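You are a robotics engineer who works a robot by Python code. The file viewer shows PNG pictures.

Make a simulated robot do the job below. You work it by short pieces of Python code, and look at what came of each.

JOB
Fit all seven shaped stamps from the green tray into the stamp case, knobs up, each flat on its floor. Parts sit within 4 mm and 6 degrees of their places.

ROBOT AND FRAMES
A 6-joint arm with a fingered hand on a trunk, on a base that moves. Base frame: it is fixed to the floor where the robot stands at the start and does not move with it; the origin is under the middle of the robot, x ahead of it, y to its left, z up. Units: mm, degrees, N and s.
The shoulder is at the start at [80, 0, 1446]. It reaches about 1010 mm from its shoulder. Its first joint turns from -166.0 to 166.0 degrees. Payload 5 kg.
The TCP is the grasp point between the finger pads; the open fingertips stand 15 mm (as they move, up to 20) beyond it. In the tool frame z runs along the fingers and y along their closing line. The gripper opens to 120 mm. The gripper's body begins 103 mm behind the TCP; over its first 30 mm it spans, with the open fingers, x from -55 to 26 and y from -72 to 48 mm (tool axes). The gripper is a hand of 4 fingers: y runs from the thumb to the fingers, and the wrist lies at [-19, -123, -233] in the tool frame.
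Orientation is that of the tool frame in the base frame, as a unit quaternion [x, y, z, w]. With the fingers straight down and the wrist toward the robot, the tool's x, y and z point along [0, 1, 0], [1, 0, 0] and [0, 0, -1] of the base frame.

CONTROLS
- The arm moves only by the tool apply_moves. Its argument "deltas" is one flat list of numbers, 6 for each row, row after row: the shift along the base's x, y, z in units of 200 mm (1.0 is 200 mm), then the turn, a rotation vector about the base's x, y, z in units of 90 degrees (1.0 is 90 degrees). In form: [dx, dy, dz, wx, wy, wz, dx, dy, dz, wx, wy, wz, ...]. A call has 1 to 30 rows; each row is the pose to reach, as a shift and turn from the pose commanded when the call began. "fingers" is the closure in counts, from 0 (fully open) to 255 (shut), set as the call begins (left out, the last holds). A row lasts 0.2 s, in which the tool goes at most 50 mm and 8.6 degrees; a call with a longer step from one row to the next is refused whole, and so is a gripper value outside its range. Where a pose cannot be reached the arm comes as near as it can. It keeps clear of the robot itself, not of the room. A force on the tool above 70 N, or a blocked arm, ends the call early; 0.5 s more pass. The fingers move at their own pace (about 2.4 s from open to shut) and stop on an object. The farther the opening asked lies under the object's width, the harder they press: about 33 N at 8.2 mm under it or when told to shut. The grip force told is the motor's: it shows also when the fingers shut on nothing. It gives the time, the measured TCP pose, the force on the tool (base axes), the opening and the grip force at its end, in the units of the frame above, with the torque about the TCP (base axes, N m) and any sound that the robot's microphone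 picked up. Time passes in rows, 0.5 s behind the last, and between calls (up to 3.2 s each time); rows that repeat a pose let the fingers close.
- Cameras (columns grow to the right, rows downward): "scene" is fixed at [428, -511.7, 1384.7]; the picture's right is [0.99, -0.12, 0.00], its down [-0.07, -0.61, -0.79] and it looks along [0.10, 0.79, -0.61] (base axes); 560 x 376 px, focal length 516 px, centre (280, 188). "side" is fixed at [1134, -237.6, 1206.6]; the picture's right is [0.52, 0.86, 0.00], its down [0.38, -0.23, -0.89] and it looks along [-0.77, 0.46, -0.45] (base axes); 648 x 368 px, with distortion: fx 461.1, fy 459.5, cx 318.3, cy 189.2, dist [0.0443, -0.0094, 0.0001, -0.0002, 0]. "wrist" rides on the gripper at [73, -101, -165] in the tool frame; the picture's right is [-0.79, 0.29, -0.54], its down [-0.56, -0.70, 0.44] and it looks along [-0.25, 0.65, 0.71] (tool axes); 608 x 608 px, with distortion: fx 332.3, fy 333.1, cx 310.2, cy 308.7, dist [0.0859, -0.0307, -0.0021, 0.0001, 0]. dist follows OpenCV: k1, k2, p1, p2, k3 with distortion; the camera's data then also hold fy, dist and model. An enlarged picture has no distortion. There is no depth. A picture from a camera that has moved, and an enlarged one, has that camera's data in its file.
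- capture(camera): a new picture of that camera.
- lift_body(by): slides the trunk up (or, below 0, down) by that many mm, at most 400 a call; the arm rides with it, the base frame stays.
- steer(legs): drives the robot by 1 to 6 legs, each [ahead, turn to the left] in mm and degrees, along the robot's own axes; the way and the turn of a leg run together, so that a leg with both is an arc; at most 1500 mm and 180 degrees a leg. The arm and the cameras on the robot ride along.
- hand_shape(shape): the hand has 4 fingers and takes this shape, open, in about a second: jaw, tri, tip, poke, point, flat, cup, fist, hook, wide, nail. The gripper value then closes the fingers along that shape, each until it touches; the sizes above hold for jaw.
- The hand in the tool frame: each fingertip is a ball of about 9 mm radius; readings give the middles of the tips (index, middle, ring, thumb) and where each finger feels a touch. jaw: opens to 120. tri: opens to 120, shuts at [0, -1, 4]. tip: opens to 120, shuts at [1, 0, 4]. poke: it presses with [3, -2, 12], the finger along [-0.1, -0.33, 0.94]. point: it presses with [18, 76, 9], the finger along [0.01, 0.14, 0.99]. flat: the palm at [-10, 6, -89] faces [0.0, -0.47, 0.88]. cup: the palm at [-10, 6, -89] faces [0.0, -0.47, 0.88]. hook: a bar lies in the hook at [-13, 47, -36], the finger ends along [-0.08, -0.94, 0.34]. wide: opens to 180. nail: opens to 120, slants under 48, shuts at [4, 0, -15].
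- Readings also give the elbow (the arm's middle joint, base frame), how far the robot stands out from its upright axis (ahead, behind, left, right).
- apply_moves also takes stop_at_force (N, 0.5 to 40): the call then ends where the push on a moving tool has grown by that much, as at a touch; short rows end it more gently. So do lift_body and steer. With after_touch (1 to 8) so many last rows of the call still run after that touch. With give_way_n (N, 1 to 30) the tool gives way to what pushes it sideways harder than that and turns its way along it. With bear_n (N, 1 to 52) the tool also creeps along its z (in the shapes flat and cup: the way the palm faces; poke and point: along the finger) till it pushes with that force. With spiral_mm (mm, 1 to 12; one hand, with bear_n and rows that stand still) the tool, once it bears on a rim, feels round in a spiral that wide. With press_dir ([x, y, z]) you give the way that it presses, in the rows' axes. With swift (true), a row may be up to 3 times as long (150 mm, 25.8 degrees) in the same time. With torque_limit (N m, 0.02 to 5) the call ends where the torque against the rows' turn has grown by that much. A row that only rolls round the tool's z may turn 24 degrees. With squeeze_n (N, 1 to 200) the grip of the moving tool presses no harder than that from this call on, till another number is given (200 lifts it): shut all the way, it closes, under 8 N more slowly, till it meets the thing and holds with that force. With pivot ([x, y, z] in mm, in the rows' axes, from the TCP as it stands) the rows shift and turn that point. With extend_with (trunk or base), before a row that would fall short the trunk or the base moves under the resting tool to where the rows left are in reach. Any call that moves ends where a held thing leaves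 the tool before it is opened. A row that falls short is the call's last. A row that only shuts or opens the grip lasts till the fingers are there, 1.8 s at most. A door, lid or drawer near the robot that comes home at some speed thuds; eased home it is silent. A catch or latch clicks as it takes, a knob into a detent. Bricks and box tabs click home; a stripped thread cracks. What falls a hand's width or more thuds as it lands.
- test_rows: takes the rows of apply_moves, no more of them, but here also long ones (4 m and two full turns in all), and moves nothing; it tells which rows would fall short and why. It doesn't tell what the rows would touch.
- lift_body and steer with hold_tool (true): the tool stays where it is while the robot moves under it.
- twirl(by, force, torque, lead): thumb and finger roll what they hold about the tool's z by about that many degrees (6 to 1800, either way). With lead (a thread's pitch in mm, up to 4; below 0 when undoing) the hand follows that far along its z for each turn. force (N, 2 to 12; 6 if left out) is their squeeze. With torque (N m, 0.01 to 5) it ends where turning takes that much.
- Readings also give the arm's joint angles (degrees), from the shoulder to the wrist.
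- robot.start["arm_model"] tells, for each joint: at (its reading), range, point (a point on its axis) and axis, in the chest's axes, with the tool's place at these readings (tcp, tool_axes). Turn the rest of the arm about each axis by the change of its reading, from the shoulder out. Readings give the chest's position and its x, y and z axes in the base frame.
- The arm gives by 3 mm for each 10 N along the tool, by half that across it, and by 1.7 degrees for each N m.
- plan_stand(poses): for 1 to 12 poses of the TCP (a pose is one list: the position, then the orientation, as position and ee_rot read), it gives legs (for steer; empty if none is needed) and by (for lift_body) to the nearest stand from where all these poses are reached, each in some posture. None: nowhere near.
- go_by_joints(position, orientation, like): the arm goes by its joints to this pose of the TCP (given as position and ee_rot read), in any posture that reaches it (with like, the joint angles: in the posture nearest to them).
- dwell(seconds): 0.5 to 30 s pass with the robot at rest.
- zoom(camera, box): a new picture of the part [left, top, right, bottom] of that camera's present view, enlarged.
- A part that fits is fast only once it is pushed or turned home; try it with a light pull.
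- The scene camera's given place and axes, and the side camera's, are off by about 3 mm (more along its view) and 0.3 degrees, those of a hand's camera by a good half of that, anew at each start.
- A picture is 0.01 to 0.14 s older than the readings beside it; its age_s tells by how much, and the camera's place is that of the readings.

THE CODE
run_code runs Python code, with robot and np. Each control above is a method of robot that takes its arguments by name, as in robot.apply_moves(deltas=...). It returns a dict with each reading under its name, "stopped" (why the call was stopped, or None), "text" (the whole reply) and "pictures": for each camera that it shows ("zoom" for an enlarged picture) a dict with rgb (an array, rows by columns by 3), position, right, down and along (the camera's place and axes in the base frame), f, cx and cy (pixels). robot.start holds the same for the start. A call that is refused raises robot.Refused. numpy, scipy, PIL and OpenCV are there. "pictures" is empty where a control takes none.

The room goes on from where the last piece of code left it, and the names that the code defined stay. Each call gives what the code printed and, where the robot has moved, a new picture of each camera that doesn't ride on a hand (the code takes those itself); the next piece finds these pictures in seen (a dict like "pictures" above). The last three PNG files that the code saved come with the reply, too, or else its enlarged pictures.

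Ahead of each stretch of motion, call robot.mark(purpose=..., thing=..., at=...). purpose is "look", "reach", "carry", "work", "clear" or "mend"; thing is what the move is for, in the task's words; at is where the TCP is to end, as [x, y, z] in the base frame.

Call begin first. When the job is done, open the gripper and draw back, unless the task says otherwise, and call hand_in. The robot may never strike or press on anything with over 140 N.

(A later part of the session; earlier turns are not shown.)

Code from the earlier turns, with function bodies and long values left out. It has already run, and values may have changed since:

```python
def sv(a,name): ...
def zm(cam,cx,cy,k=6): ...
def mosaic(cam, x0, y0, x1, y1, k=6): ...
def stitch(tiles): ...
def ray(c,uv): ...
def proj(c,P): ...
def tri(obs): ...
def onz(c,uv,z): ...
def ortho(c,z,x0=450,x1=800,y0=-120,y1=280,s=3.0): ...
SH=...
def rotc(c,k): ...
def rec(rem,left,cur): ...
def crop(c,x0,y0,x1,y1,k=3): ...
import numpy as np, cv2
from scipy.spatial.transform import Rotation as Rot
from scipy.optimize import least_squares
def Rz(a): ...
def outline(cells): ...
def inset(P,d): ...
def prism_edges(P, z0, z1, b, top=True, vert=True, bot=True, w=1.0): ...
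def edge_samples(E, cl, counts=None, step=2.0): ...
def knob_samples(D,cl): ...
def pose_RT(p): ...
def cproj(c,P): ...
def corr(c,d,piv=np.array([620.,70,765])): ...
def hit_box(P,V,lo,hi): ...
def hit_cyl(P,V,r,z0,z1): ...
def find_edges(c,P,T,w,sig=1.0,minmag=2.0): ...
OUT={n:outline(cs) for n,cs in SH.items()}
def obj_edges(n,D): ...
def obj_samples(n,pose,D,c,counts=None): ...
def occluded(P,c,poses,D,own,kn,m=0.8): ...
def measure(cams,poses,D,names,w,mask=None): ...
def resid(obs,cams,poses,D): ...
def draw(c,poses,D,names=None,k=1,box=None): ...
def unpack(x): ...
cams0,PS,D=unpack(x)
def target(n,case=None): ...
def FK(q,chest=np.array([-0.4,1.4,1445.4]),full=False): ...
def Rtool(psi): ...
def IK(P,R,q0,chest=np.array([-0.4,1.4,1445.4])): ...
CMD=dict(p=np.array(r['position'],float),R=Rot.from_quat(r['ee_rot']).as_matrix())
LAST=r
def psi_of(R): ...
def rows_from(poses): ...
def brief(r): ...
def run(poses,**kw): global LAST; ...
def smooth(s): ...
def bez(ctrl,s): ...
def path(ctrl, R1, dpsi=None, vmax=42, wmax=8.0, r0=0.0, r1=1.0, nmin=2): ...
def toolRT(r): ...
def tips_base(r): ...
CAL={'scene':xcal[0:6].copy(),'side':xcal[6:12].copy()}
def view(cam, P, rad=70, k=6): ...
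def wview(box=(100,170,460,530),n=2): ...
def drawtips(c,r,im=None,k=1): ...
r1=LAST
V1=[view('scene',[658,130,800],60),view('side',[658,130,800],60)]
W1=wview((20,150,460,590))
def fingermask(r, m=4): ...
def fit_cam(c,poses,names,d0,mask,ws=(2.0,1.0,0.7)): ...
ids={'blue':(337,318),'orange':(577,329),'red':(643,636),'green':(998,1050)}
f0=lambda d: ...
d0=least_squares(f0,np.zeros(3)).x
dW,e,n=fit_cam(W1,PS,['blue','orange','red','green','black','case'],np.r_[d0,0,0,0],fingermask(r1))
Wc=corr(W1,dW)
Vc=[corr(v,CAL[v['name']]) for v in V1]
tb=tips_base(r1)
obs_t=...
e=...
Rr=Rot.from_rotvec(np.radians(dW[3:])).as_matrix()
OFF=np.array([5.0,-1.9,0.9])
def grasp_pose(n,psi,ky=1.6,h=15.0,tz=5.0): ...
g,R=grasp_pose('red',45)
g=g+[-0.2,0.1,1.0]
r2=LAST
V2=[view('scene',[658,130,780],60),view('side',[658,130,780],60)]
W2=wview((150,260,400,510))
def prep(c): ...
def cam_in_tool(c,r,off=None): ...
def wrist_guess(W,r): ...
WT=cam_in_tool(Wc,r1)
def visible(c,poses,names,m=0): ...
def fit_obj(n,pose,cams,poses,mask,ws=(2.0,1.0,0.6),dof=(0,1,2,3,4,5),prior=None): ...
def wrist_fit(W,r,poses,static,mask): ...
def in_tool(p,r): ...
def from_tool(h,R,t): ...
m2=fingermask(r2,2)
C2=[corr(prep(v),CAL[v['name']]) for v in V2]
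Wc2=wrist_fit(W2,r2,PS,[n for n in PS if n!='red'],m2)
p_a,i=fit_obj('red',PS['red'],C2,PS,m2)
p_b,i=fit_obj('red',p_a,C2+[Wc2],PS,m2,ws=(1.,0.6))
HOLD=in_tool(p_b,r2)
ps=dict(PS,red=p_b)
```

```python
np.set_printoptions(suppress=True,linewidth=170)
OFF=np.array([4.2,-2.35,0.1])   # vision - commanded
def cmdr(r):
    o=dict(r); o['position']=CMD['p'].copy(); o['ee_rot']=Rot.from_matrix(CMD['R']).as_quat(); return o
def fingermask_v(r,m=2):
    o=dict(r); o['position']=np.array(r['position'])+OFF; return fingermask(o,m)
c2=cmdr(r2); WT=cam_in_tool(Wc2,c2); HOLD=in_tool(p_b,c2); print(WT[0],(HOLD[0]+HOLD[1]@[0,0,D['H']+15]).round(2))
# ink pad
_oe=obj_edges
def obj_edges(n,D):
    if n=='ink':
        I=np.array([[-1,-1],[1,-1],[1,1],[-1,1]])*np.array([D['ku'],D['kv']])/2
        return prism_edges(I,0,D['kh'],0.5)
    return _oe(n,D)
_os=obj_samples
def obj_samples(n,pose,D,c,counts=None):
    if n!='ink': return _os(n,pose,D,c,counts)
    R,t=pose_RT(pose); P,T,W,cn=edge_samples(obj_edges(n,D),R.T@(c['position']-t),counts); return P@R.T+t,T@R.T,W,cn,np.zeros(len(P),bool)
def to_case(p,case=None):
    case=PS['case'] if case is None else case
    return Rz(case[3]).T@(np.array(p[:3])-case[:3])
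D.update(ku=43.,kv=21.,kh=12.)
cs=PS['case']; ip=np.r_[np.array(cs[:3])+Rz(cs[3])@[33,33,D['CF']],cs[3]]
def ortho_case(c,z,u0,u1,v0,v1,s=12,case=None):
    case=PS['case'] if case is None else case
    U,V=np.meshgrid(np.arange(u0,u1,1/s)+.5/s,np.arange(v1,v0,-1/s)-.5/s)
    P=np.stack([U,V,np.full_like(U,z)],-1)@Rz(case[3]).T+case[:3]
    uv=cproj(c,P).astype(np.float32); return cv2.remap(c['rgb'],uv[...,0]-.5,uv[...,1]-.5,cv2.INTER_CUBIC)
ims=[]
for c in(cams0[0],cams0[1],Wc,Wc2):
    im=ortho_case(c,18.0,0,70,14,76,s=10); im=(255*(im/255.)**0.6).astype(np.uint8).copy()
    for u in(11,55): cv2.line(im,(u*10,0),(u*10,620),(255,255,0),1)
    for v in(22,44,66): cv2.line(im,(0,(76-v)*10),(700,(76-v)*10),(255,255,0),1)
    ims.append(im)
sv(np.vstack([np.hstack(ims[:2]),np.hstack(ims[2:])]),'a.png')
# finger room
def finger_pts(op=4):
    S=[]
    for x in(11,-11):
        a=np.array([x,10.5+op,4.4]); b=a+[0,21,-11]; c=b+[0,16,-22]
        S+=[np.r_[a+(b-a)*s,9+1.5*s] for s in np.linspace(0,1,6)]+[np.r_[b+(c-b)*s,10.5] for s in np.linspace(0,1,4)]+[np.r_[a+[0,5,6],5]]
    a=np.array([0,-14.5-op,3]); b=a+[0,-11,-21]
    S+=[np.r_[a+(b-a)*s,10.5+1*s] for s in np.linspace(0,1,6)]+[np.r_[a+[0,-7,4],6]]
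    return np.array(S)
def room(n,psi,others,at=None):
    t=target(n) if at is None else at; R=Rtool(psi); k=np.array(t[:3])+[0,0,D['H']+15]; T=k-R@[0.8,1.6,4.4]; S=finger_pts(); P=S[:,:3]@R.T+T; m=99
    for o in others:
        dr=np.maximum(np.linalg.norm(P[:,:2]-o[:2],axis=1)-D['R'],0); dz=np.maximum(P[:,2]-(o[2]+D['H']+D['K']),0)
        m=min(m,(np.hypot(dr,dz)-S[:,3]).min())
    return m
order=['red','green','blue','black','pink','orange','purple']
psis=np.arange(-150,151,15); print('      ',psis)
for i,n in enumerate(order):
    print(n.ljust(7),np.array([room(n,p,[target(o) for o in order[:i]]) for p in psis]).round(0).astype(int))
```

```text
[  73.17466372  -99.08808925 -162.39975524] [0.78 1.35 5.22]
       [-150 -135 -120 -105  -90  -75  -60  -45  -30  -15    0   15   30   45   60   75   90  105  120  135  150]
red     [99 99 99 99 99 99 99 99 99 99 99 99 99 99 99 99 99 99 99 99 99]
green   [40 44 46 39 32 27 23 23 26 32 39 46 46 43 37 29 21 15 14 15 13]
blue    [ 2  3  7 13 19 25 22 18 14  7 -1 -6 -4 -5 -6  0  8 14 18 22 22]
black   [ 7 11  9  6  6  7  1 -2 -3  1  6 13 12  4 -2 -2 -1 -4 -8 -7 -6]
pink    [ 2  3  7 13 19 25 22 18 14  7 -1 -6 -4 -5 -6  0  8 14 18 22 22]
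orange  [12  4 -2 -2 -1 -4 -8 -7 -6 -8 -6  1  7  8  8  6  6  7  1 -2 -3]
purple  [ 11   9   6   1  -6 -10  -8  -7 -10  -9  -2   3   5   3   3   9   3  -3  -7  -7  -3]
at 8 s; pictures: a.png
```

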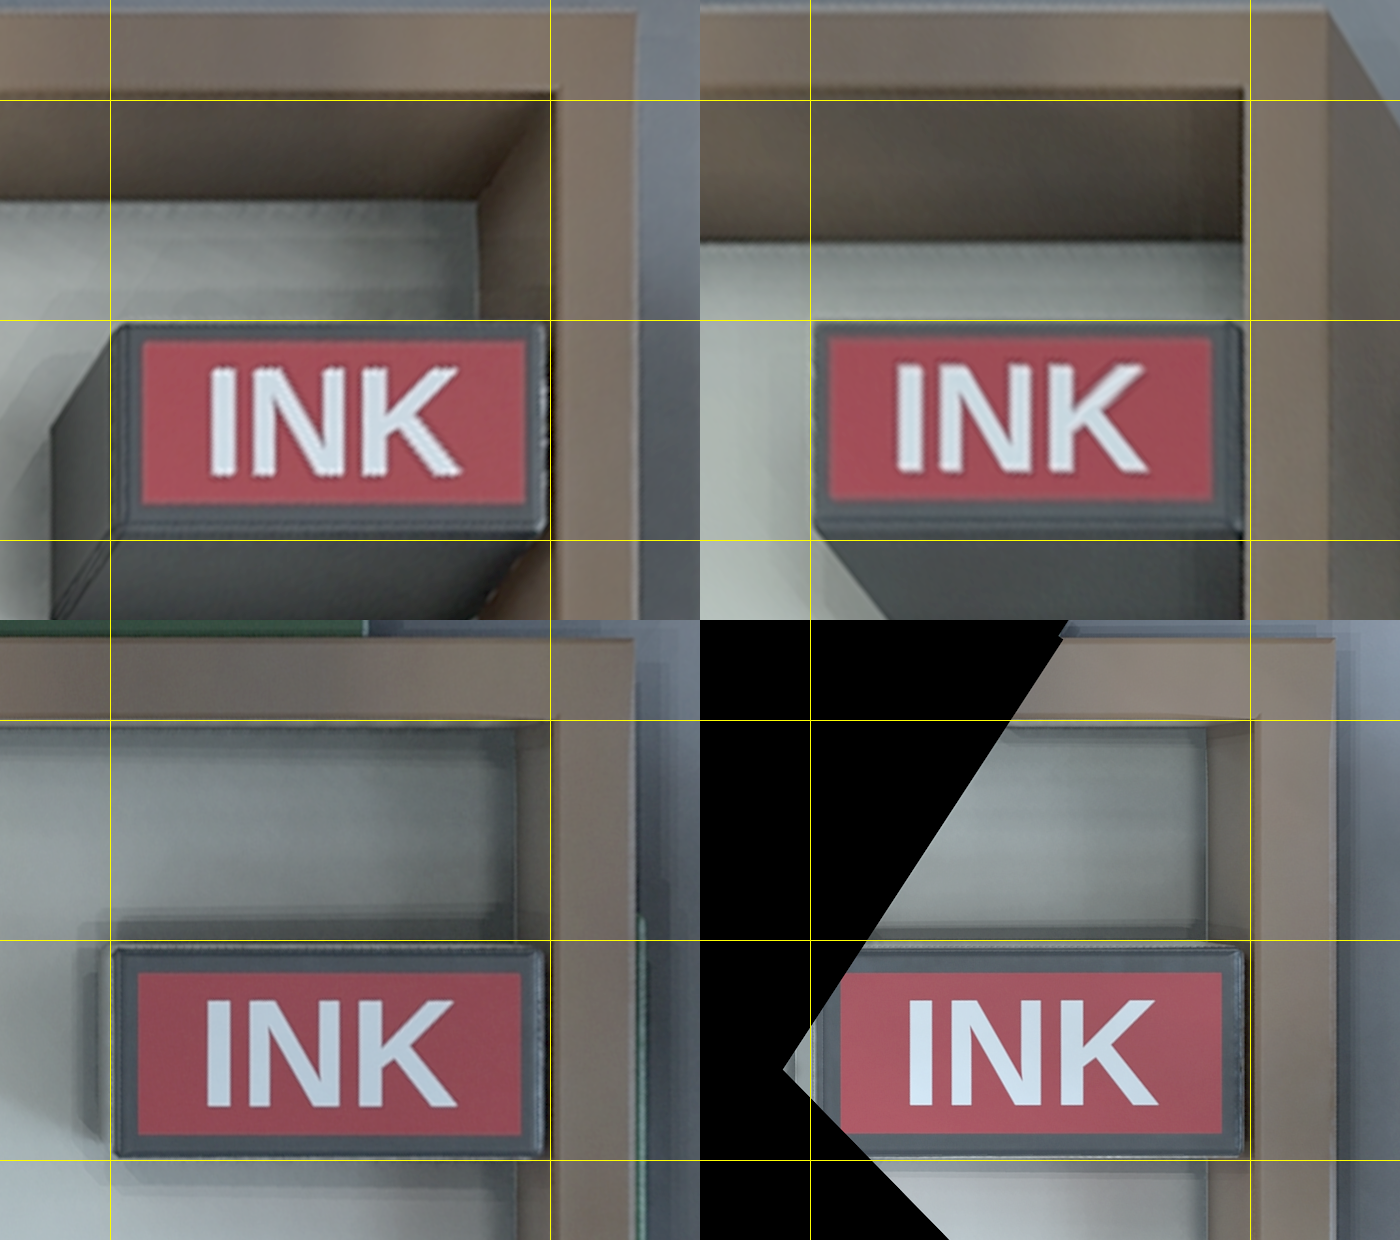

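```python
def tool_for(pp,h=None):
    h=HOLD if h is None else h
    Rp,tp=pose_RT(pp); R=Rp@h[1].T; return tp-OFF-R@h[0],R
def body_pts(n):
    P=inset(OUT[n]*22,0.4); Q=np.vstack([np.linspace(a,b,max(2,int(np.linalg.norm(b-a)/4))) for a,b in zip(P,np.roll(P,-1,0))]); return np.c_[Q,np.zeros(len(Q))]
def sd_box(P,lo,hi):
    d=np.maximum(lo-P,P-hi); return np.linalg.norm(np.maximum(d,0),axis=1)+np.minimum(d.max(1),0)
def sd_world(P,skip=()):
    out={}
    for n,pose in PS.items():
        if n in skip: continue
        R,t=pose_RT(pose); L=(P-t)@R
        if n=='case':
            a,b,w=55.45,66.3,8; B=[((-a-w,-b-w,0),(-a,b+w,18.8)),((a,-b-w,0),(a+w,b+w,18.8)),((-a-w,-b-w,0),(a+w,-b,18.8)),((-a-w,b,0),(a+w,b+w,18.8)),((11.4,22.4,0),(54.6,43.6,18.8))]
            out[n]=np.min([sd_box(L,np.array(lo),np.array(hi)) for lo,hi in B],0)
        else:
            ds=[sd_box(L,np.r_[np.array(c)*22-10.7,0],np.r_[np.array(c)*22+10.7,19.8]) for c in SH[n]]
            dr=np.linalg.norm(L[:,:2],axis=1)-7.8; dz=L[:,2]-41.8; ds.append(np.hypot(np.maximum(dr,0),np.maximum(dz,0))+np.minimum(np.maximum(dr,dz),0))
            out[n]=np.min(ds,0)
    return out
def check(P,held=None,op=0,skip=()):
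    al=[(CMD['p'],CMD['R'])]+list(P); res=[]
    for (p0,Ra),(p1,Rb) in zip(al,al[1:]):
        m=(99,'')
        for s in(0.33,0.67,1):
            p=p0+(p1-p0)*s+OFF; R=Rot.from_rotvec(Rot.from_matrix(Rb@Ra.T).as_rotvec()*s).as_matrix()@Ra
            S=finger_pts(op); Q=S[:,:3]@R.T+p; rad=S[:,3]
            if held:
                B=(body_pts(held)@HOLD[1].T+HOLD[0])@R.T+p; Q=np.vstack([Q,B]); rad=np.r_[rad,np.zeros(len(B))]
            for k,d in sd_world(Q,(held,)+tuple(skip)).items(): m=min(m,(round(float((d-rad).min()),1),k))
        res.append('%s:%.0f'%(m[1][:3],m[0]))
    print('clear',' '.join(res)); print(robot.test_rows(deltas=rows_from(P))['text'].split('\n')[0])
tg=target('red'); hv=tg.copy(); hv[2]=746.2+18.8+5
p,R=tool_for(hv); print(p,psi_of(R))
P=path([CMD['p']+[0,0,60],p+[0,0,40],p],R,r0=0.14,r1=0.92,vmax=25,wmax=7.5); print(len(P)); check(P,'red')
```

```text
[567.50422393 129.14238393 809.92333304] -46.96681533438037
18
clear cas:18 cas:22 cas:24 cas:19 cas:17 cas:18 cas:22 bla:22 bla:26 cas:31 cas:31 cas:29 cas:26 cas:22 cas:18 cas:13 cas:9 cas:5
every row is in reach
at 8 s; pictures: scene, side
```

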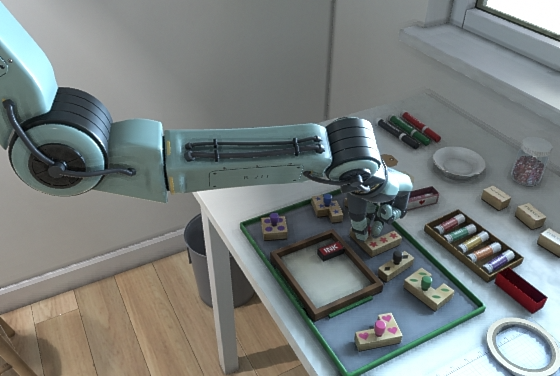

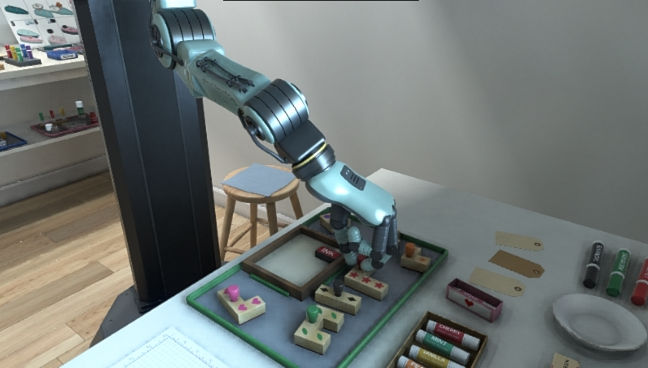

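```python
robot.mark(purpose='carry',thing='red stamp',at=tool_for(tg)[0].round(1).tolist())
r=run(P)
def relcase(n,p):
    t=target(n); d=Rz(PS['case'][3]).T@(np.array(p[:3])-t[:3]); p=np.r_[p,0,0][:6]
    return np.r_[d,(p[3]-t[3]+180)%360-180,p[4:6]].round(2)
def look(n,guess=None,held=True,ws=(2.5,1.2,0.6),show=True,rad=75,wbox=(100,220,420,540)):
    global VV,WW,CC
    c=cmdr(LAST); g=from_tool(HOLD,CMD['R'],CMD['p']) if guess is None else np.r_[guess,0,0][:6]
    ctr=g[:3]+pose_RT(g)[0]@np.r_[np.mean(SH[n],0)*22,15]
    VV=[view('scene',ctr,rad),view('side',ctr,rad)]; WW=wview(wbox); m=fingermask_v(c)
    CC=[corr(prep(v),CAL[v['name']]) for v in VV]
    pa,i=fit_obj(n,g,CC,PS,m,ws=ws); print('fixed',pa.round(2),i)
    ps=dict(PS); ps[n]=pa
    Wc=wrist_fit(WW,c,ps,[k for k in PS if k!=n],m); CC.append(Wc)
    pb,i=fit_obj(n,pa,CC,PS,m,ws=(1.0,0.6)); print('all  ',pb.round(2),i); print('guess',g.round(2))
    print('rel. to place (u,v,z,yaw,tilt x,y): fixed',relcase(n,pa),'all',relcase(n,pb))
    ps[n]=pb
    if show:
        for cc,nm in zip(CC,'abc'): sv(draw(cc,ps,D,k=1.5 if nm!='c' and cc['rgb'].shape[1]<800 else 1),nm+'.png')
    return pb
pb=look('red')
```

```text
t 11.9 pos [567.1, 128.5, 809.4] psi -46.93 err [-0.4  -0.64 -0.52] [ 0.06 -0.15  0.04] F [-1.1, 0.4, -0.5] M [0.03, -0.03, 0.02] open 3.4 ff 9.0 stopped None
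  tips [[11.8, 12.6, 5.5], [-12.3, 6.3, 4.6], [-33.6, -4.9, -77.2], [-1.3, -11.4, 3.5]] q [-27.8, 8.6, 0.0, 86.9, -35.5, -85.4, 74.4] chest [-0.4, 1.2, 1445.4]
   touch [[7.7, 8.3, 4.8], [-4.3, 4.6, 5.1], None, [1.2, -4.6, 4.2]]
   joints allow a turn about the tool's z of [100.0, -230.0]
fixed [574.33 126.74 770.65 -70.3    0.97  -1.81] {'rms': 0.191, 'n': [67, 69], 'sd': [0.4, 0.33, 0.35, 0.46, 0.54, 0.87]}
  wrist fit [ 0.91 -0.47  0.95  0.39  0.11  0.17] 0.172 788 ['purple', 'blue', 'orange', 'black', 'green', 'pink', 'case'] shift at TCP [0.94 0.68 0.1 ]
all   [574.33 126.77 770.82 -70.56   0.88  -2.05] {'rms': 0.193, 'n': [68, 77, 57], 'sd': [0.27, 0.2, 0.2, 0.32, 0.51, 0.69]}
guess [573.17 126.34 770.   -68.87  -0.     0.  ]
rel. to place (u,v,z,yaw,tilt x,y): fixed [ 1.23 -0.05 18.58 -1.44  0.97 -1.81] all [ 1.24 -0.02 18.75 -1.7   0.88 -2.05]
at 12 s; pictures: scene, side, a.png, b.png, c.png
```

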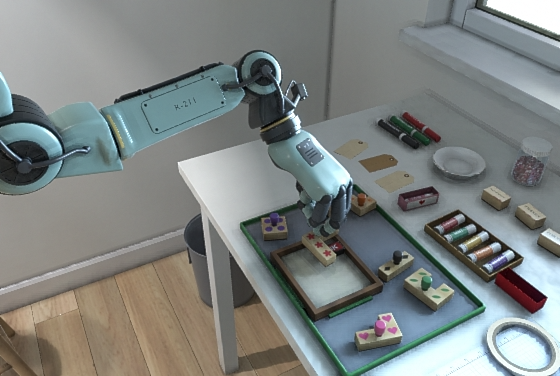

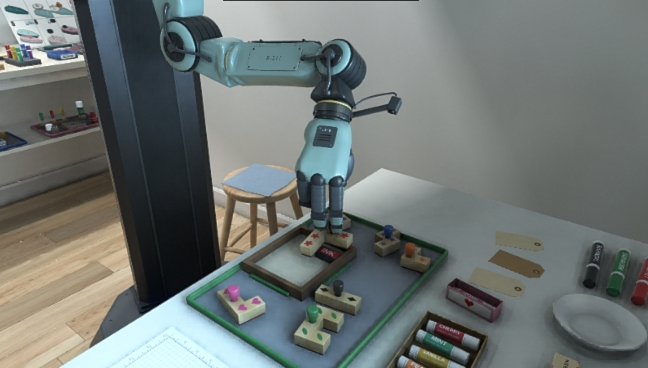

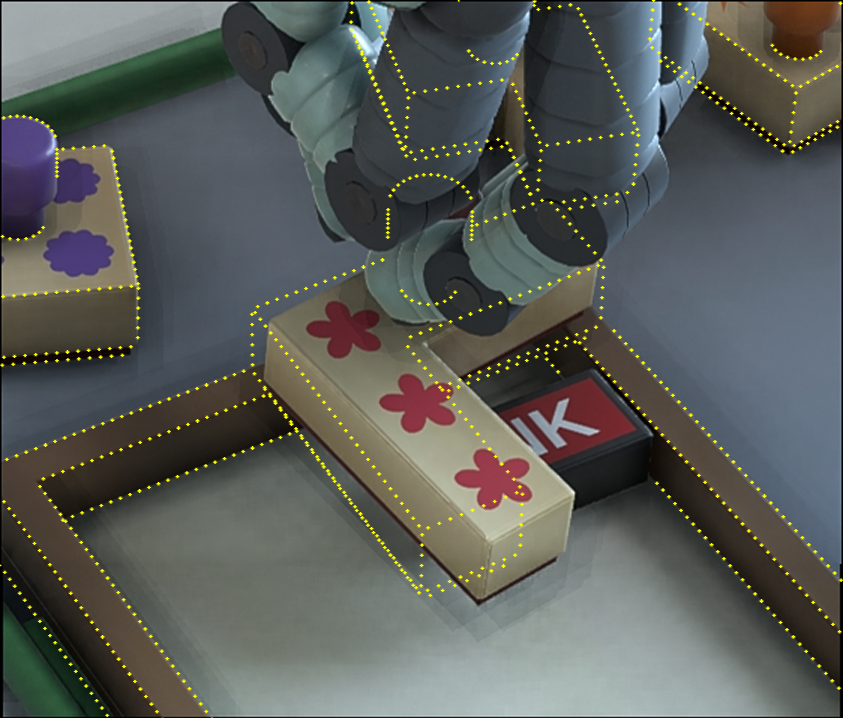

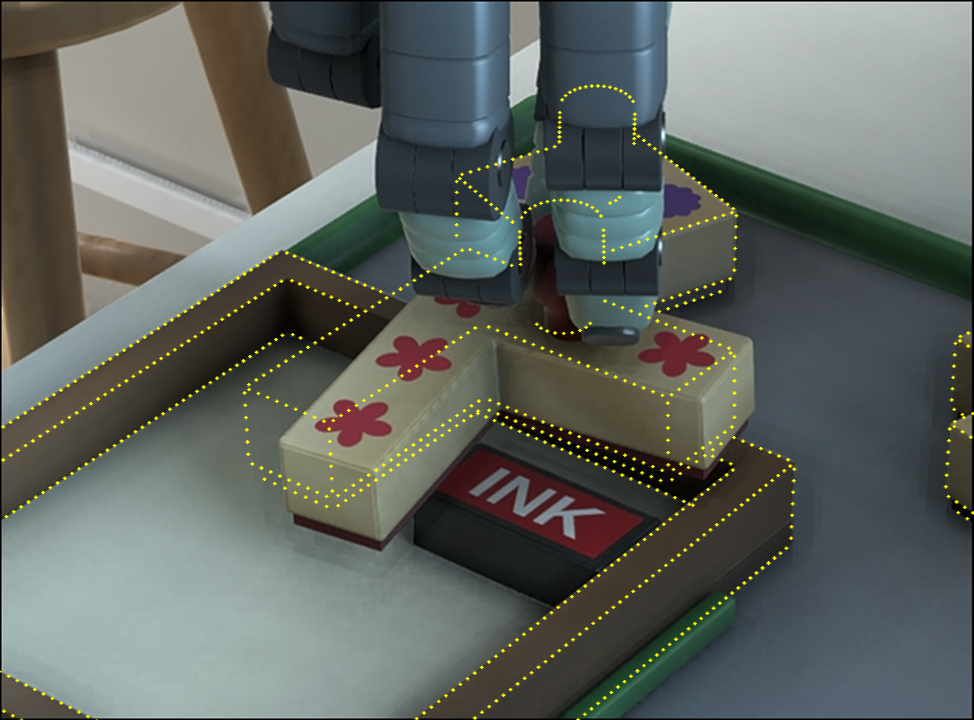

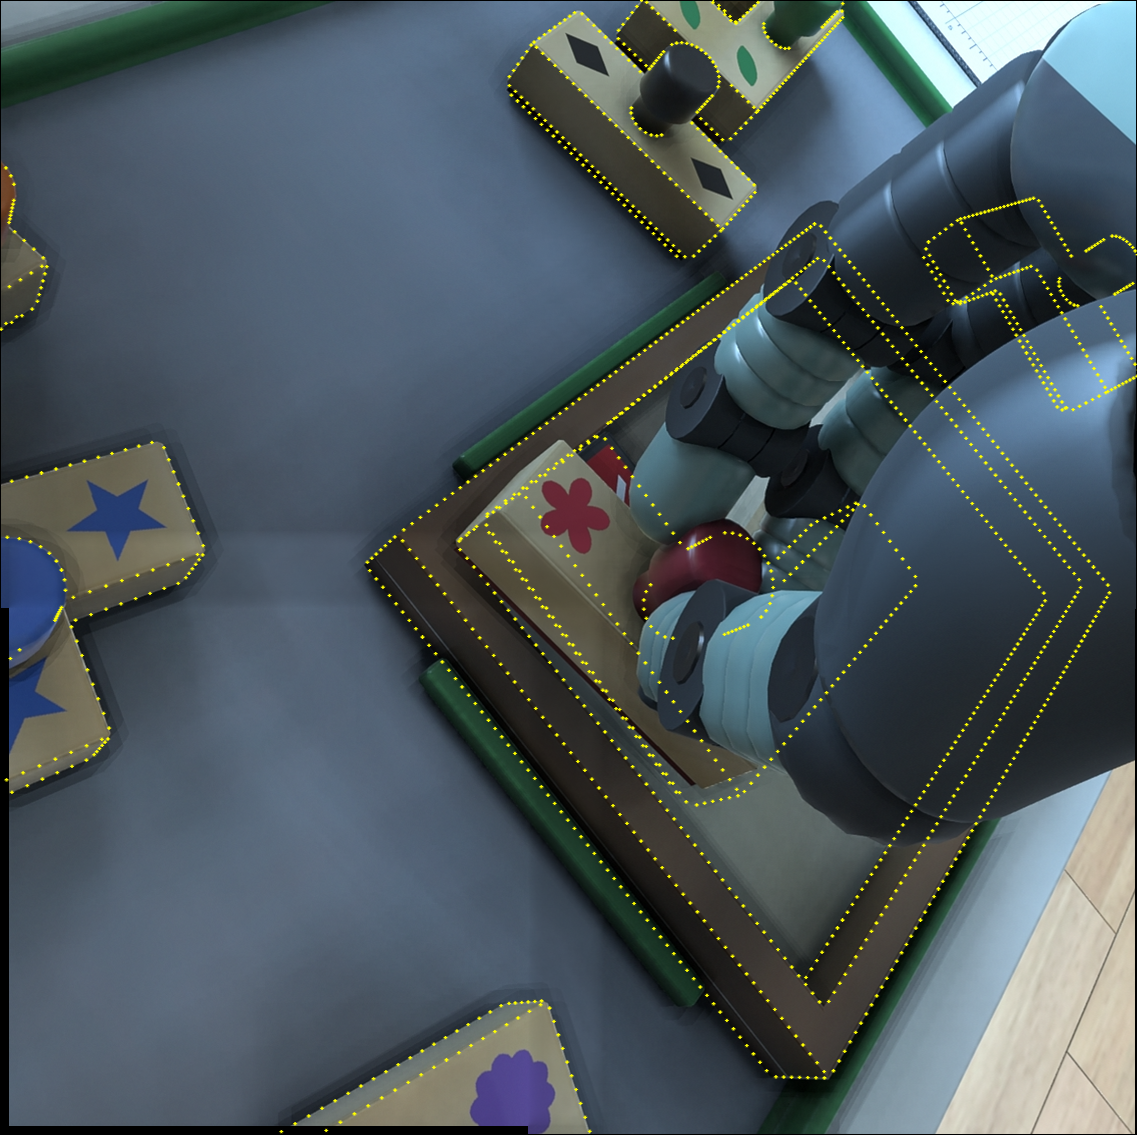

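```python
from scipy.optimize import minimize
def coarse(n,g,cams,mask,yr=18,xr=4):
    dat=[]
    R,t=pose_RT(g); ps=dict(PS); ps[n]=g
    for c in cams:
        P,T,W,cn,kn=obj_samples(n,g,D,c); ok=(W>0.5)&~occluded(P,c,ps,D,n,kn)&~mask(c,P)
        s=c['f']/np.linalg.norm(t-c['position']); f=prep(c)['_f']
        gx=cv2.Sobel(cv2.GaussianBlur(f,(0,0),1.2),cv2.CV_32F,1,0)/8; gy=cv2.Sobel(cv2.GaussianBlur(f,(0,0),1.2),cv2.CV_32F,0,1)/8
        J=np.stack([(gx*gx).sum(-1),(gx*gy).sum(-1),(gy*gy).sum(-1)],-1); J/=(J[...,0]+J[...,2]+16)[...,None]
        dat.append((c,(P[ok]-t)@R,T[ok]@R,[cv2.GaussianBlur(J,(0,0),s*k) for k in(1.0,0.4)]))
    def score(p,l):
        R,t=pose_RT(p); tot=0;N=0
        for c,P,T,J in dat:
            Q=P@R.T+t; uv=cproj(c,Q); d=cproj(c,Q+T@R.T)-uv; d/=np.linalg.norm(d,axis=1)[:,None]
            j=cv2.remap(J[l],(uv[:,0:1]-.5).astype(np.float32),(uv[:,1:2]-.5).astype(np.float32),cv2.INTER_LINEAR)[:,0]
            a=j[:,0]*d[:,1]**2-2*j[:,1]*d[:,0]*d[:,1]+j[:,2]*d[:,0]**2; tot+=(a-0.5*(j[:,0]+j[:,2]-a)).sum(); N+=len(a)
        return -tot/N
    G=[g+[a,b,0,y,0,0] for a in np.arange(-xr,xr+.1,2) for b in np.arange(-xr,xr+.1,2) for y in np.arange(-yr,yr+.1,2)]
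    sc=np.array([score(p,0) for p in G]); best=[]
    for i in np.argsort(sc)[:6]:
        p=G[i]
        for l,st in((0,1.5),(1,0.6)):
            s=minimize(score,p,args=(l,),method='Nelder-Mead',options=dict(initial_simplex=np.vstack([p,p+np.diag([st,st,st,2*st,2*st,2*st])]),maxfev=400,xatol=0.05,fatol=1e-4)); p=s.x
        best.append((s.fun,p))
    best.sort(key=lambda a:a[0]); print('  coarse',[round(b[0],3) for b in best],best[0][1].round(1)); return best[0][1]
def look(n,guess=None,show=True,rad=75,wbox=(100,220,420,540),new=True,search=True):
    global VV,WW,CC
    c=cmdr(LAST); g=from_tool(HOLD,CMD['R'],CMD['p']) if guess is None else np.r_[guess,0,0][:6]
    ctr=g[:3]+pose_RT(g)[0]@np.r_[np.mean(SH[n],0)*22,15]
    if new: VV=[view('scene',ctr,rad),view('side',ctr,rad)]; WW=wview(wbox)
    m=fingermask_v(c); CC=[corr(prep(v),CAL[v['name']]) for v in VV]
    g2=coarse(n,g,CC,m) if search else g
    pa,i=fit_obj(n,g2,CC,PS,m,ws=(1.2,0.8,0.6)); print('fixed',pa.round(2),i)
    ps=dict(PS); ps[n]=pa
    Wc=wrist_fit(WW,c,ps,[k for k in PS if k!=n],m); CC.append(Wc)
    pb,i=fit_obj(n,pa,CC,PS,m,ws=(1.0,0.6)); print('all  ',pb.round(2),i); print('guess',g.round(2))
    print('rel. to place (u,v,z,yaw,tilt x,y): fixed',relcase(n,pa),'all',relcase(n,pb))
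    ps[n]=pb
    if show:
        for cc,nm in zip(CC,'abc'): sv(draw(cc,ps,D,k=1.5 if nm!='c' and cc['rgb'].shape[1]<800 else 1),nm+'.png')
    return pb
pb=look('red',new=False)
```

```text
coarse [np.float64(-0.808), np.float64(-0.808), np.float64(-0.808), np.float64(-0.808), np.float64(-0.807), np.float64(-0.807)] [575.  129.5 770.3 -61.    5.2   1.3]
fixed [575.04 129.45 770.26 -61.     5.21   1.28] {'rms': 0.137, 'n': [186, 218], 'sd': [0.09, 0.05, 0.07, 0.11, 0.1, 0.2]}
  wrist fit [ 0.91 -0.48  0.96  0.39  0.11  0.17] 0.17 784 ['purple', 'blue', 'orange', 'black', 'green', 'pink', 'case'] shift at TCP [0.94 0.68 0.1 ]
all   [575.05 129.48 770.24 -61.02   5.18   1.27] {'rms': 0.137, 'n': [186, 219, 120], 'sd': [0.05, 0.04, 0.04, 0.06, 0.09, 0.15]}
guess [573.17 126.34 770.   -68.87  -0.     0.  ]
rel. to place (u,v,z,yaw,tilt x,y): fixed [ 2.87  2.23 18.2   7.86  5.21  1.28] all [ 2.89  2.25 18.17  7.85  5.18  1.27]
at 12 s; pictures: a.png, b.png, c.png
```

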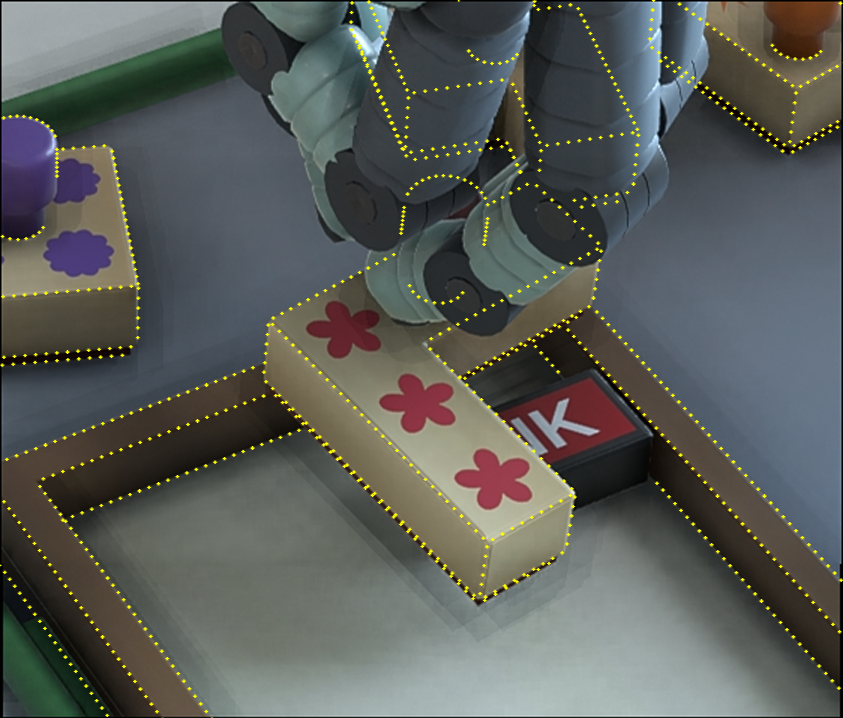

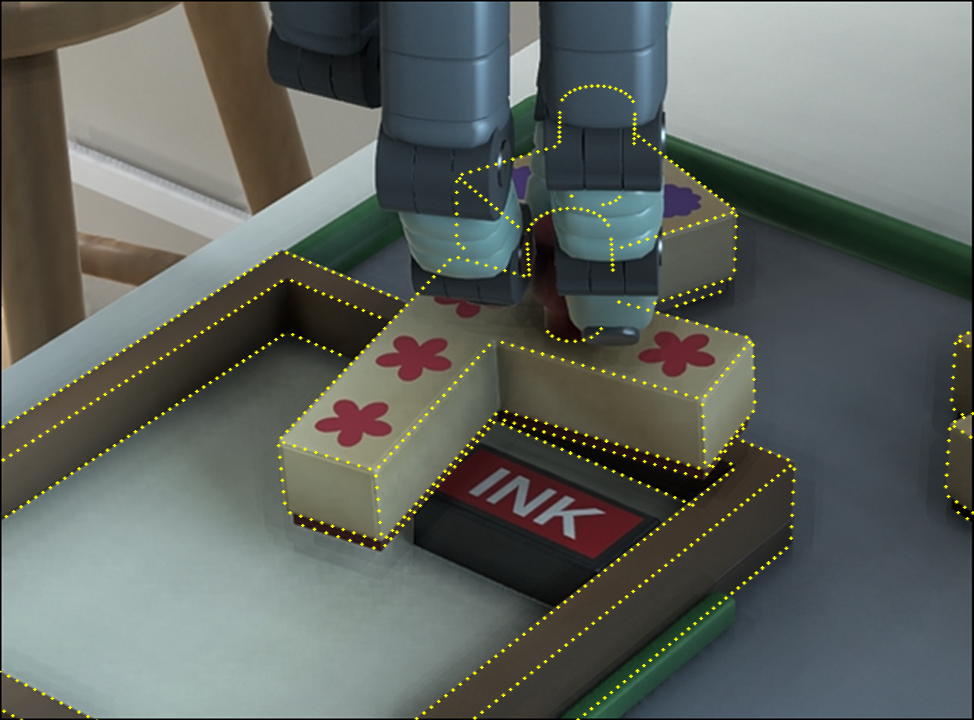

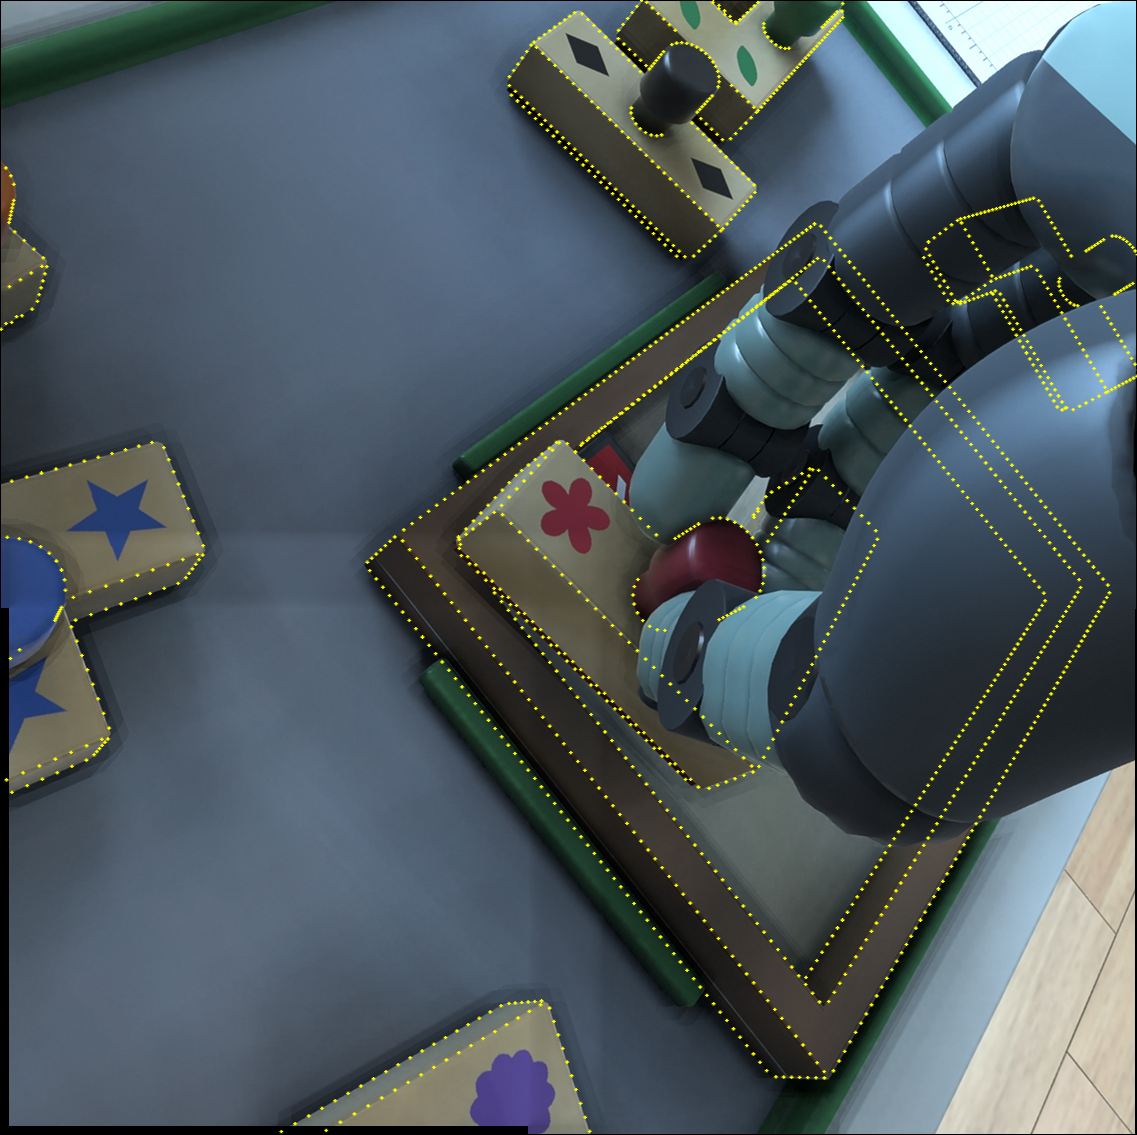

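```python
HOLD=in_tool(pb,cmdr(LAST)); pb1=pb
rr=robot.capture(camera='wrist'); print(rr['text'])
pb=look('red',search=False,show=False); print((pb-pb1).round(2))
```

```text
taken
fixed [575.01 129.54 770.14 -60.96   5.2    1.4 ] {'rms': 0.138, 'n': [190, 222], 'sd': [0.1, 0.05, 0.07, 0.11, 0.1, 0.21]}
  wrist fit [ 0.91 -0.46  0.95  0.39  0.11  0.17] 0.173 783 ['purple', 'blue', 'orange', 'black', 'green', 'pink', 'case'] shift at TCP [0.94 0.68 0.1 ]
all   [575.07 129.52 770.19 -61.01   5.25   1.37] {'rms': 0.131, 'n': [190, 222, 120], 'sd': [0.05, 0.04, 0.04, 0.06, 0.08, 0.14]}
guess [575.05 129.48 770.24 -61.02   5.18   1.27]
rel. to place (u,v,z,yaw,tilt x,y): fixed [ 2.88  2.32 18.08  7.91  5.2   1.4 ] all [ 2.92  2.28 18.12  7.86  5.25  1.37]
[ 0.02  0.04 -0.05  0.01  0.07  0.1 ]
at 12 s; pictures: 081_zoom.png, 082_zoom.png, 083_zoom.png
```

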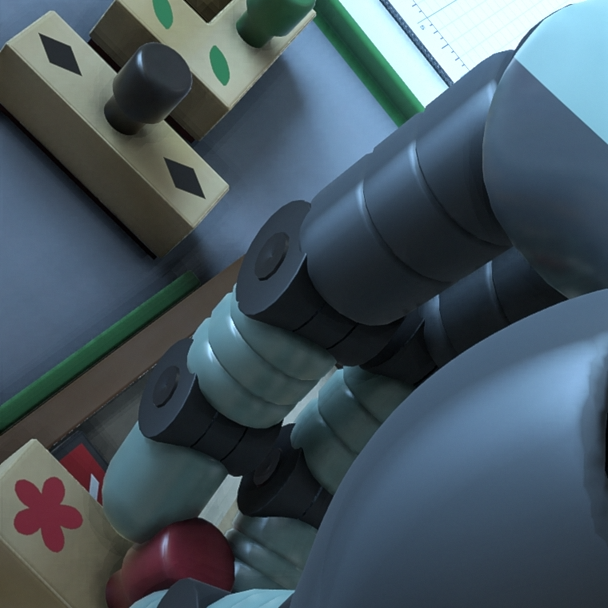

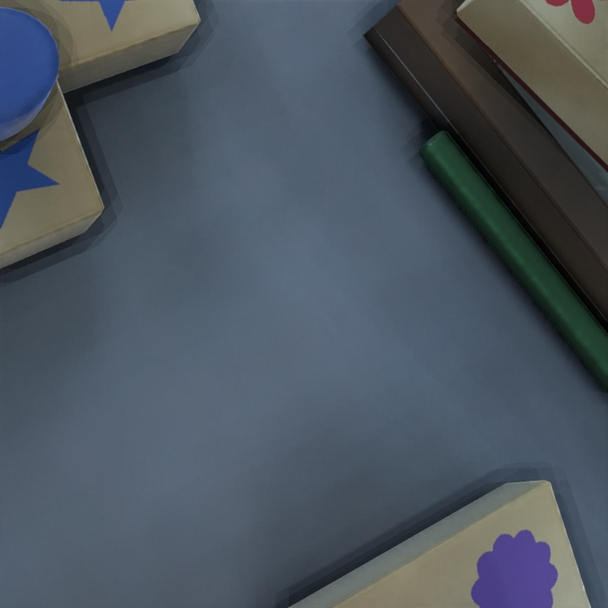

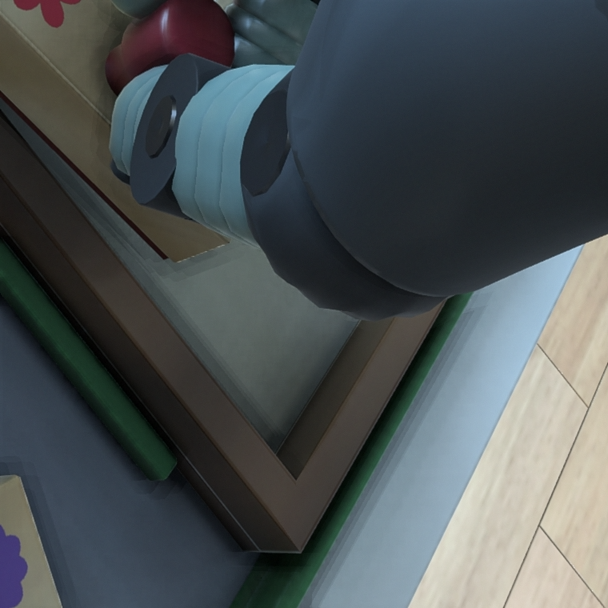

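```python
HOLD=in_tool(pb,cmdr(LAST))
def place_pose(n,du=0,dv=0,z=0,dyaw=0):
    t=target(n); return np.r_[t[:3]+Rz(PS['case'][3])@[du,dv,z],t[3]+dyaw]
p,R=tool_for(place_pose('red',-1.0,0,12.9+2.5))
P=path([p+[0,0,2],p],R,vmax=10,wmax=4,r1=0.9); check(P,'red')
r=run(P)
pb=look('red')
```

```text
clear cas:2 cas:3 cas:3
every row is in reach
t 13.0 pos [563.0, 129.4, 805.9] psi -54.79 err [-0.89 -0.43 -1.3 ] [-0.07 -0.05 -0.07] F [0.4, -1.0, 0.1] M [0.01, 0.01, 0.01] open 3.8 ff 9.6 stopped None
  tips [[12.0, 13.4, 5.2], [-11.3, 6.0, 3.4], [-33.6, -4.9, -77.2], [-0.1, -12.4, 2.5]] q [-31.3, 11.9, 0.0, 80.4, -41.8, -91.4, 84.0] chest [-0.2, 1.4, 1445.4]
   touch [[8.0, 7.9, 5.4], [-5.3, 5.3, 3.2], None, [1.8, -5.3, 3.6]]
   joints allow a turn about the tool's z of [90.0, -240.0]
  coarse [np.float64(-0.82), np.float64(-0.82), np.float64(-0.82), np.float64(-0.82), np.float64(-0.82), np.float64(-0.82)] [572.2 125.  768.3 -70.2  -1.5   0.6]
fixed [572.18 124.96 768.35 -70.19  -1.58   0.66] {'rms': 0.149, 'n': [192, 223], 'sd': [0.09, 0.08, 0.08, 0.12, 0.13, 0.2]}
  wrist fit [ 1.34 -0.29  1.08  0.24  0.22 -0.01] 0.127 742 ['purple', 'blue', 'black', 'green', 'pink', 'case'] shift at TCP [0.73 0.35 0.5 ]
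all   [572.04 125.09 768.21 -70.13  -1.69   0.79] {'rms': 0.157, 'n': [188, 226, 106], 'sd': [0.07, 0.06, 0.06, 0.1, 0.12, 0.18]}
guess [572.23 125.98 767.47 -68.87   0.    -0.  ]
rel. to place (u,v,z,yaw,tilt x,y): fixed [-1.42 -0.93 16.28 -1.32 -1.58  0.66] all [-1.5  -0.76 16.14 -1.26 -1.69  0.79]
at 13 s; pictures: scene, side, a.png, b.png, c.png
```

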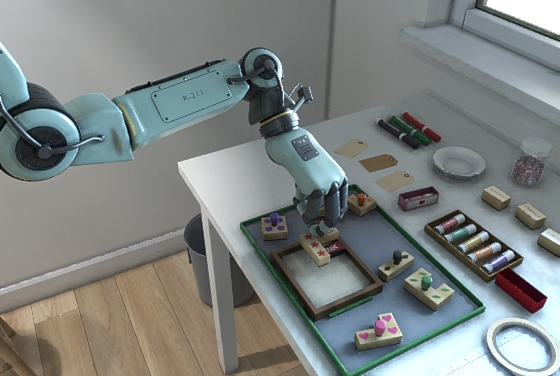

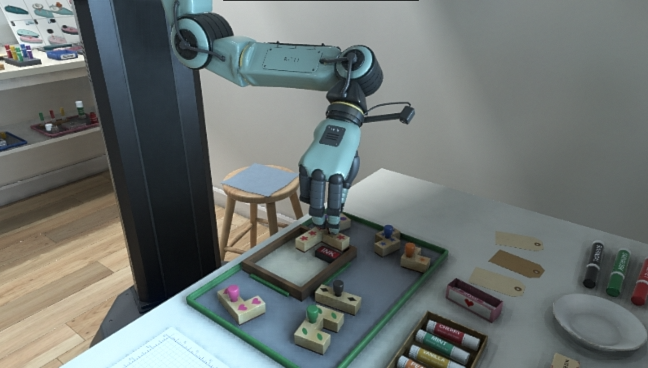

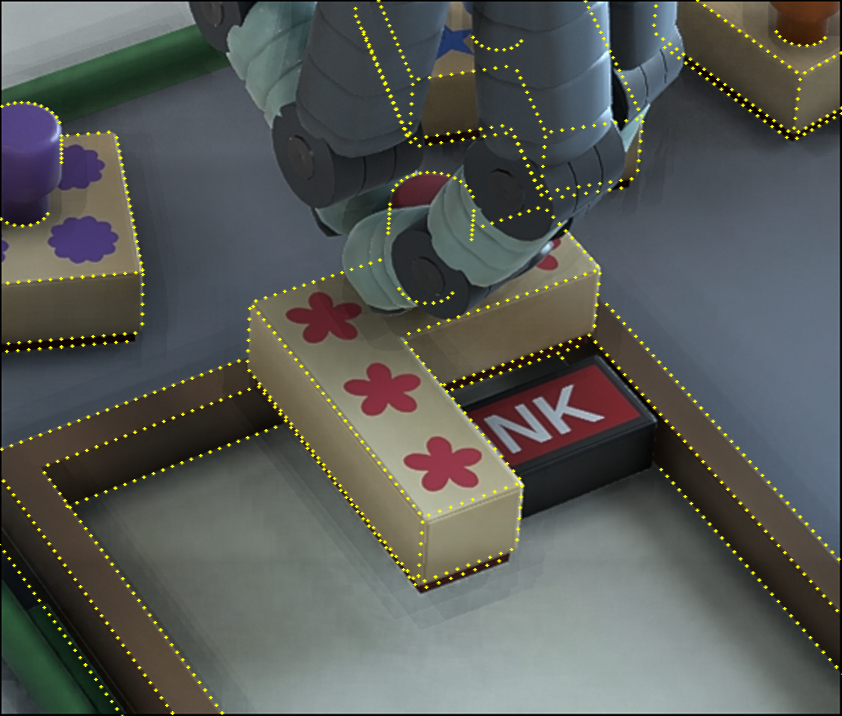

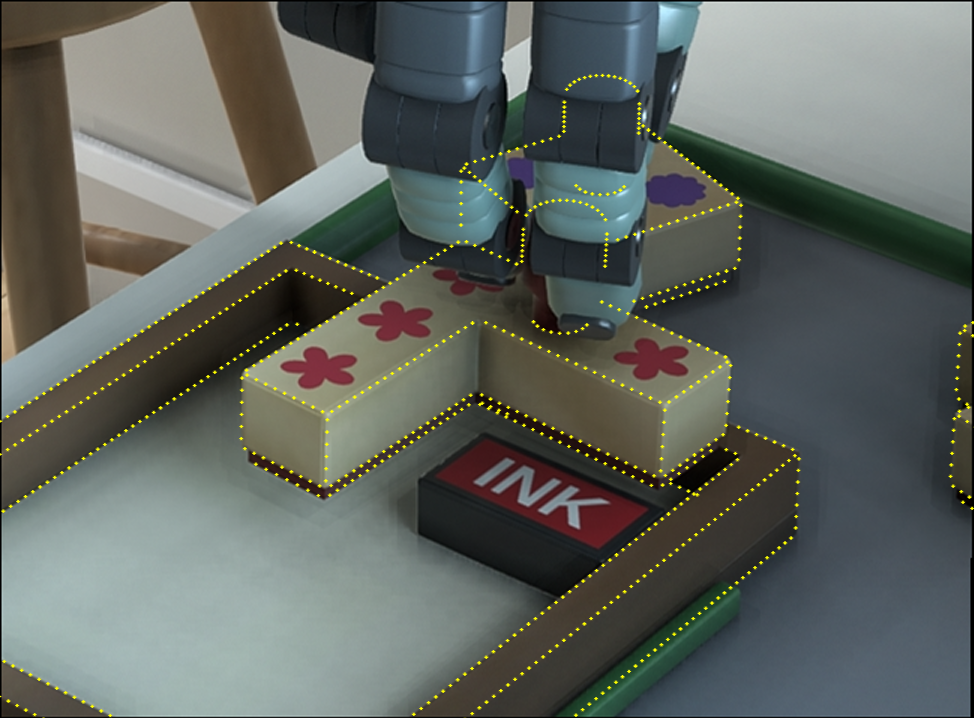

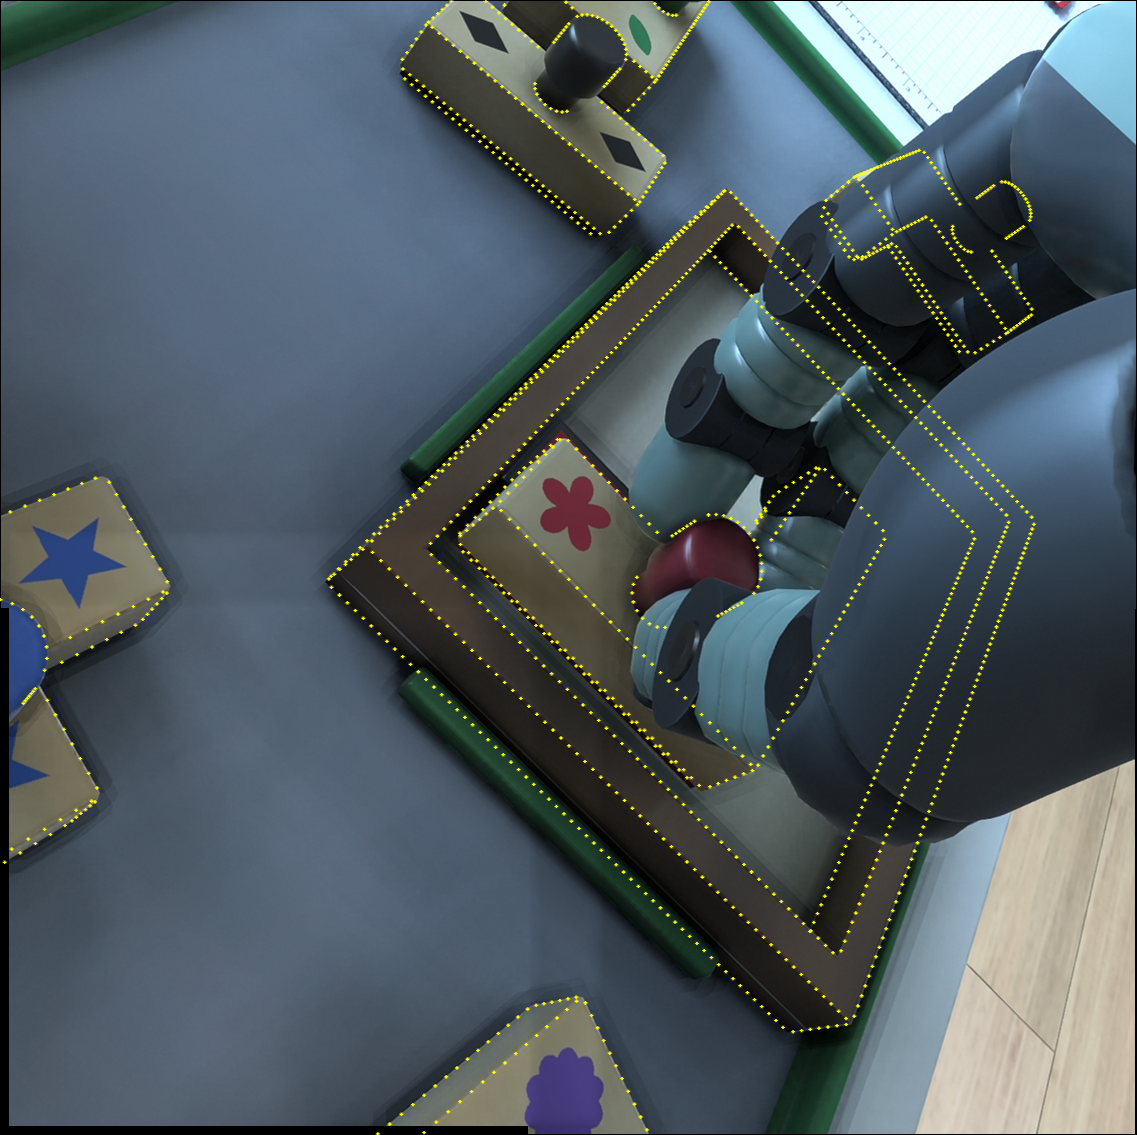

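```python
HOLD=in_tool(pb,cmdr(LAST))
P=[tool_for(place_pose('red',du,dv,z)) for du,dv,z in[(-1,0,14.5),(-1,0,11.5),(-0.8,0,8),(-0.3,0.1,4.5),(0.3,0.2,1.5),(0.4,0.2,-0.5)]]
r=run(P,stop_at_force=4)
pb=look('red')
```

```text
t 14.7 pos [564.9, 130.0, 791.6] psi -53.60 err [ 0.15 -0.16  1.05] [-0.18 -0.4  -0.01] F [-0.8, 0.0, 2.6] M [0.0, -0.03, -0.01] open 4.1 ff 13.0 stopped None
  tips [[12.0, 13.4, 5.2], [-11.3, 6.0, 3.4], [-33.6, -4.9, -77.2], [-0.1, -12.4, 2.5]] q [-30.8, 10.7, 0.0, 79.3, -40.9, -87.2, 85.1] chest [-0.8, 1.2, 1445.4]
   touch [[8.1, 8.8, 4.4], [-5.5, 4.8, 4.1], None, [2.0, -5.2, 4.0]]
   joints allow a turn about the tool's z of [90.0, -230.0]
  coarse [np.float64(-0.819), np.float64(-0.819), np.float64(-0.819), np.float64(-0.819), np.float64(-0.819), np.float64(-0.819)] [573.2 126.3 752.2 -70.1   0.1  -0.2]
fixed [573.05 126.2  752.24 -69.9    0.13  -0.07] {'rms': 0.101, 'n': [158, 137], 'sd': [0.09, 0.06, 0.06, 0.09, 0.09, 0.18]}
  wrist fit [ 0.22 -0.21  1.12  0.06 -0.08  0.05] 0.112 716 ['purple', 'blue', 'black', 'green', 'pink', 'case'] shift at TCP [ 0.57 -0.03  0.97]
all   [573.03 126.23 752.2  -69.88   0.1   -0.02] {'rms': 0.097, 'n': [158, 137, 39], 'sd': [0.06, 0.05, 0.05, 0.07, 0.08, 0.13]}
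guess [573.47 126.67 751.57 -68.87   0.    -0.  ]
rel. to place (u,v,z,yaw,tilt x,y): fixed [-0.15 -0.09  0.17 -1.03  0.13 -0.07] all [-0.17 -0.05  0.13 -1.01  0.1  -0.02]
at 15 s; pictures: scene, side, a.png, b.png, c.png
```

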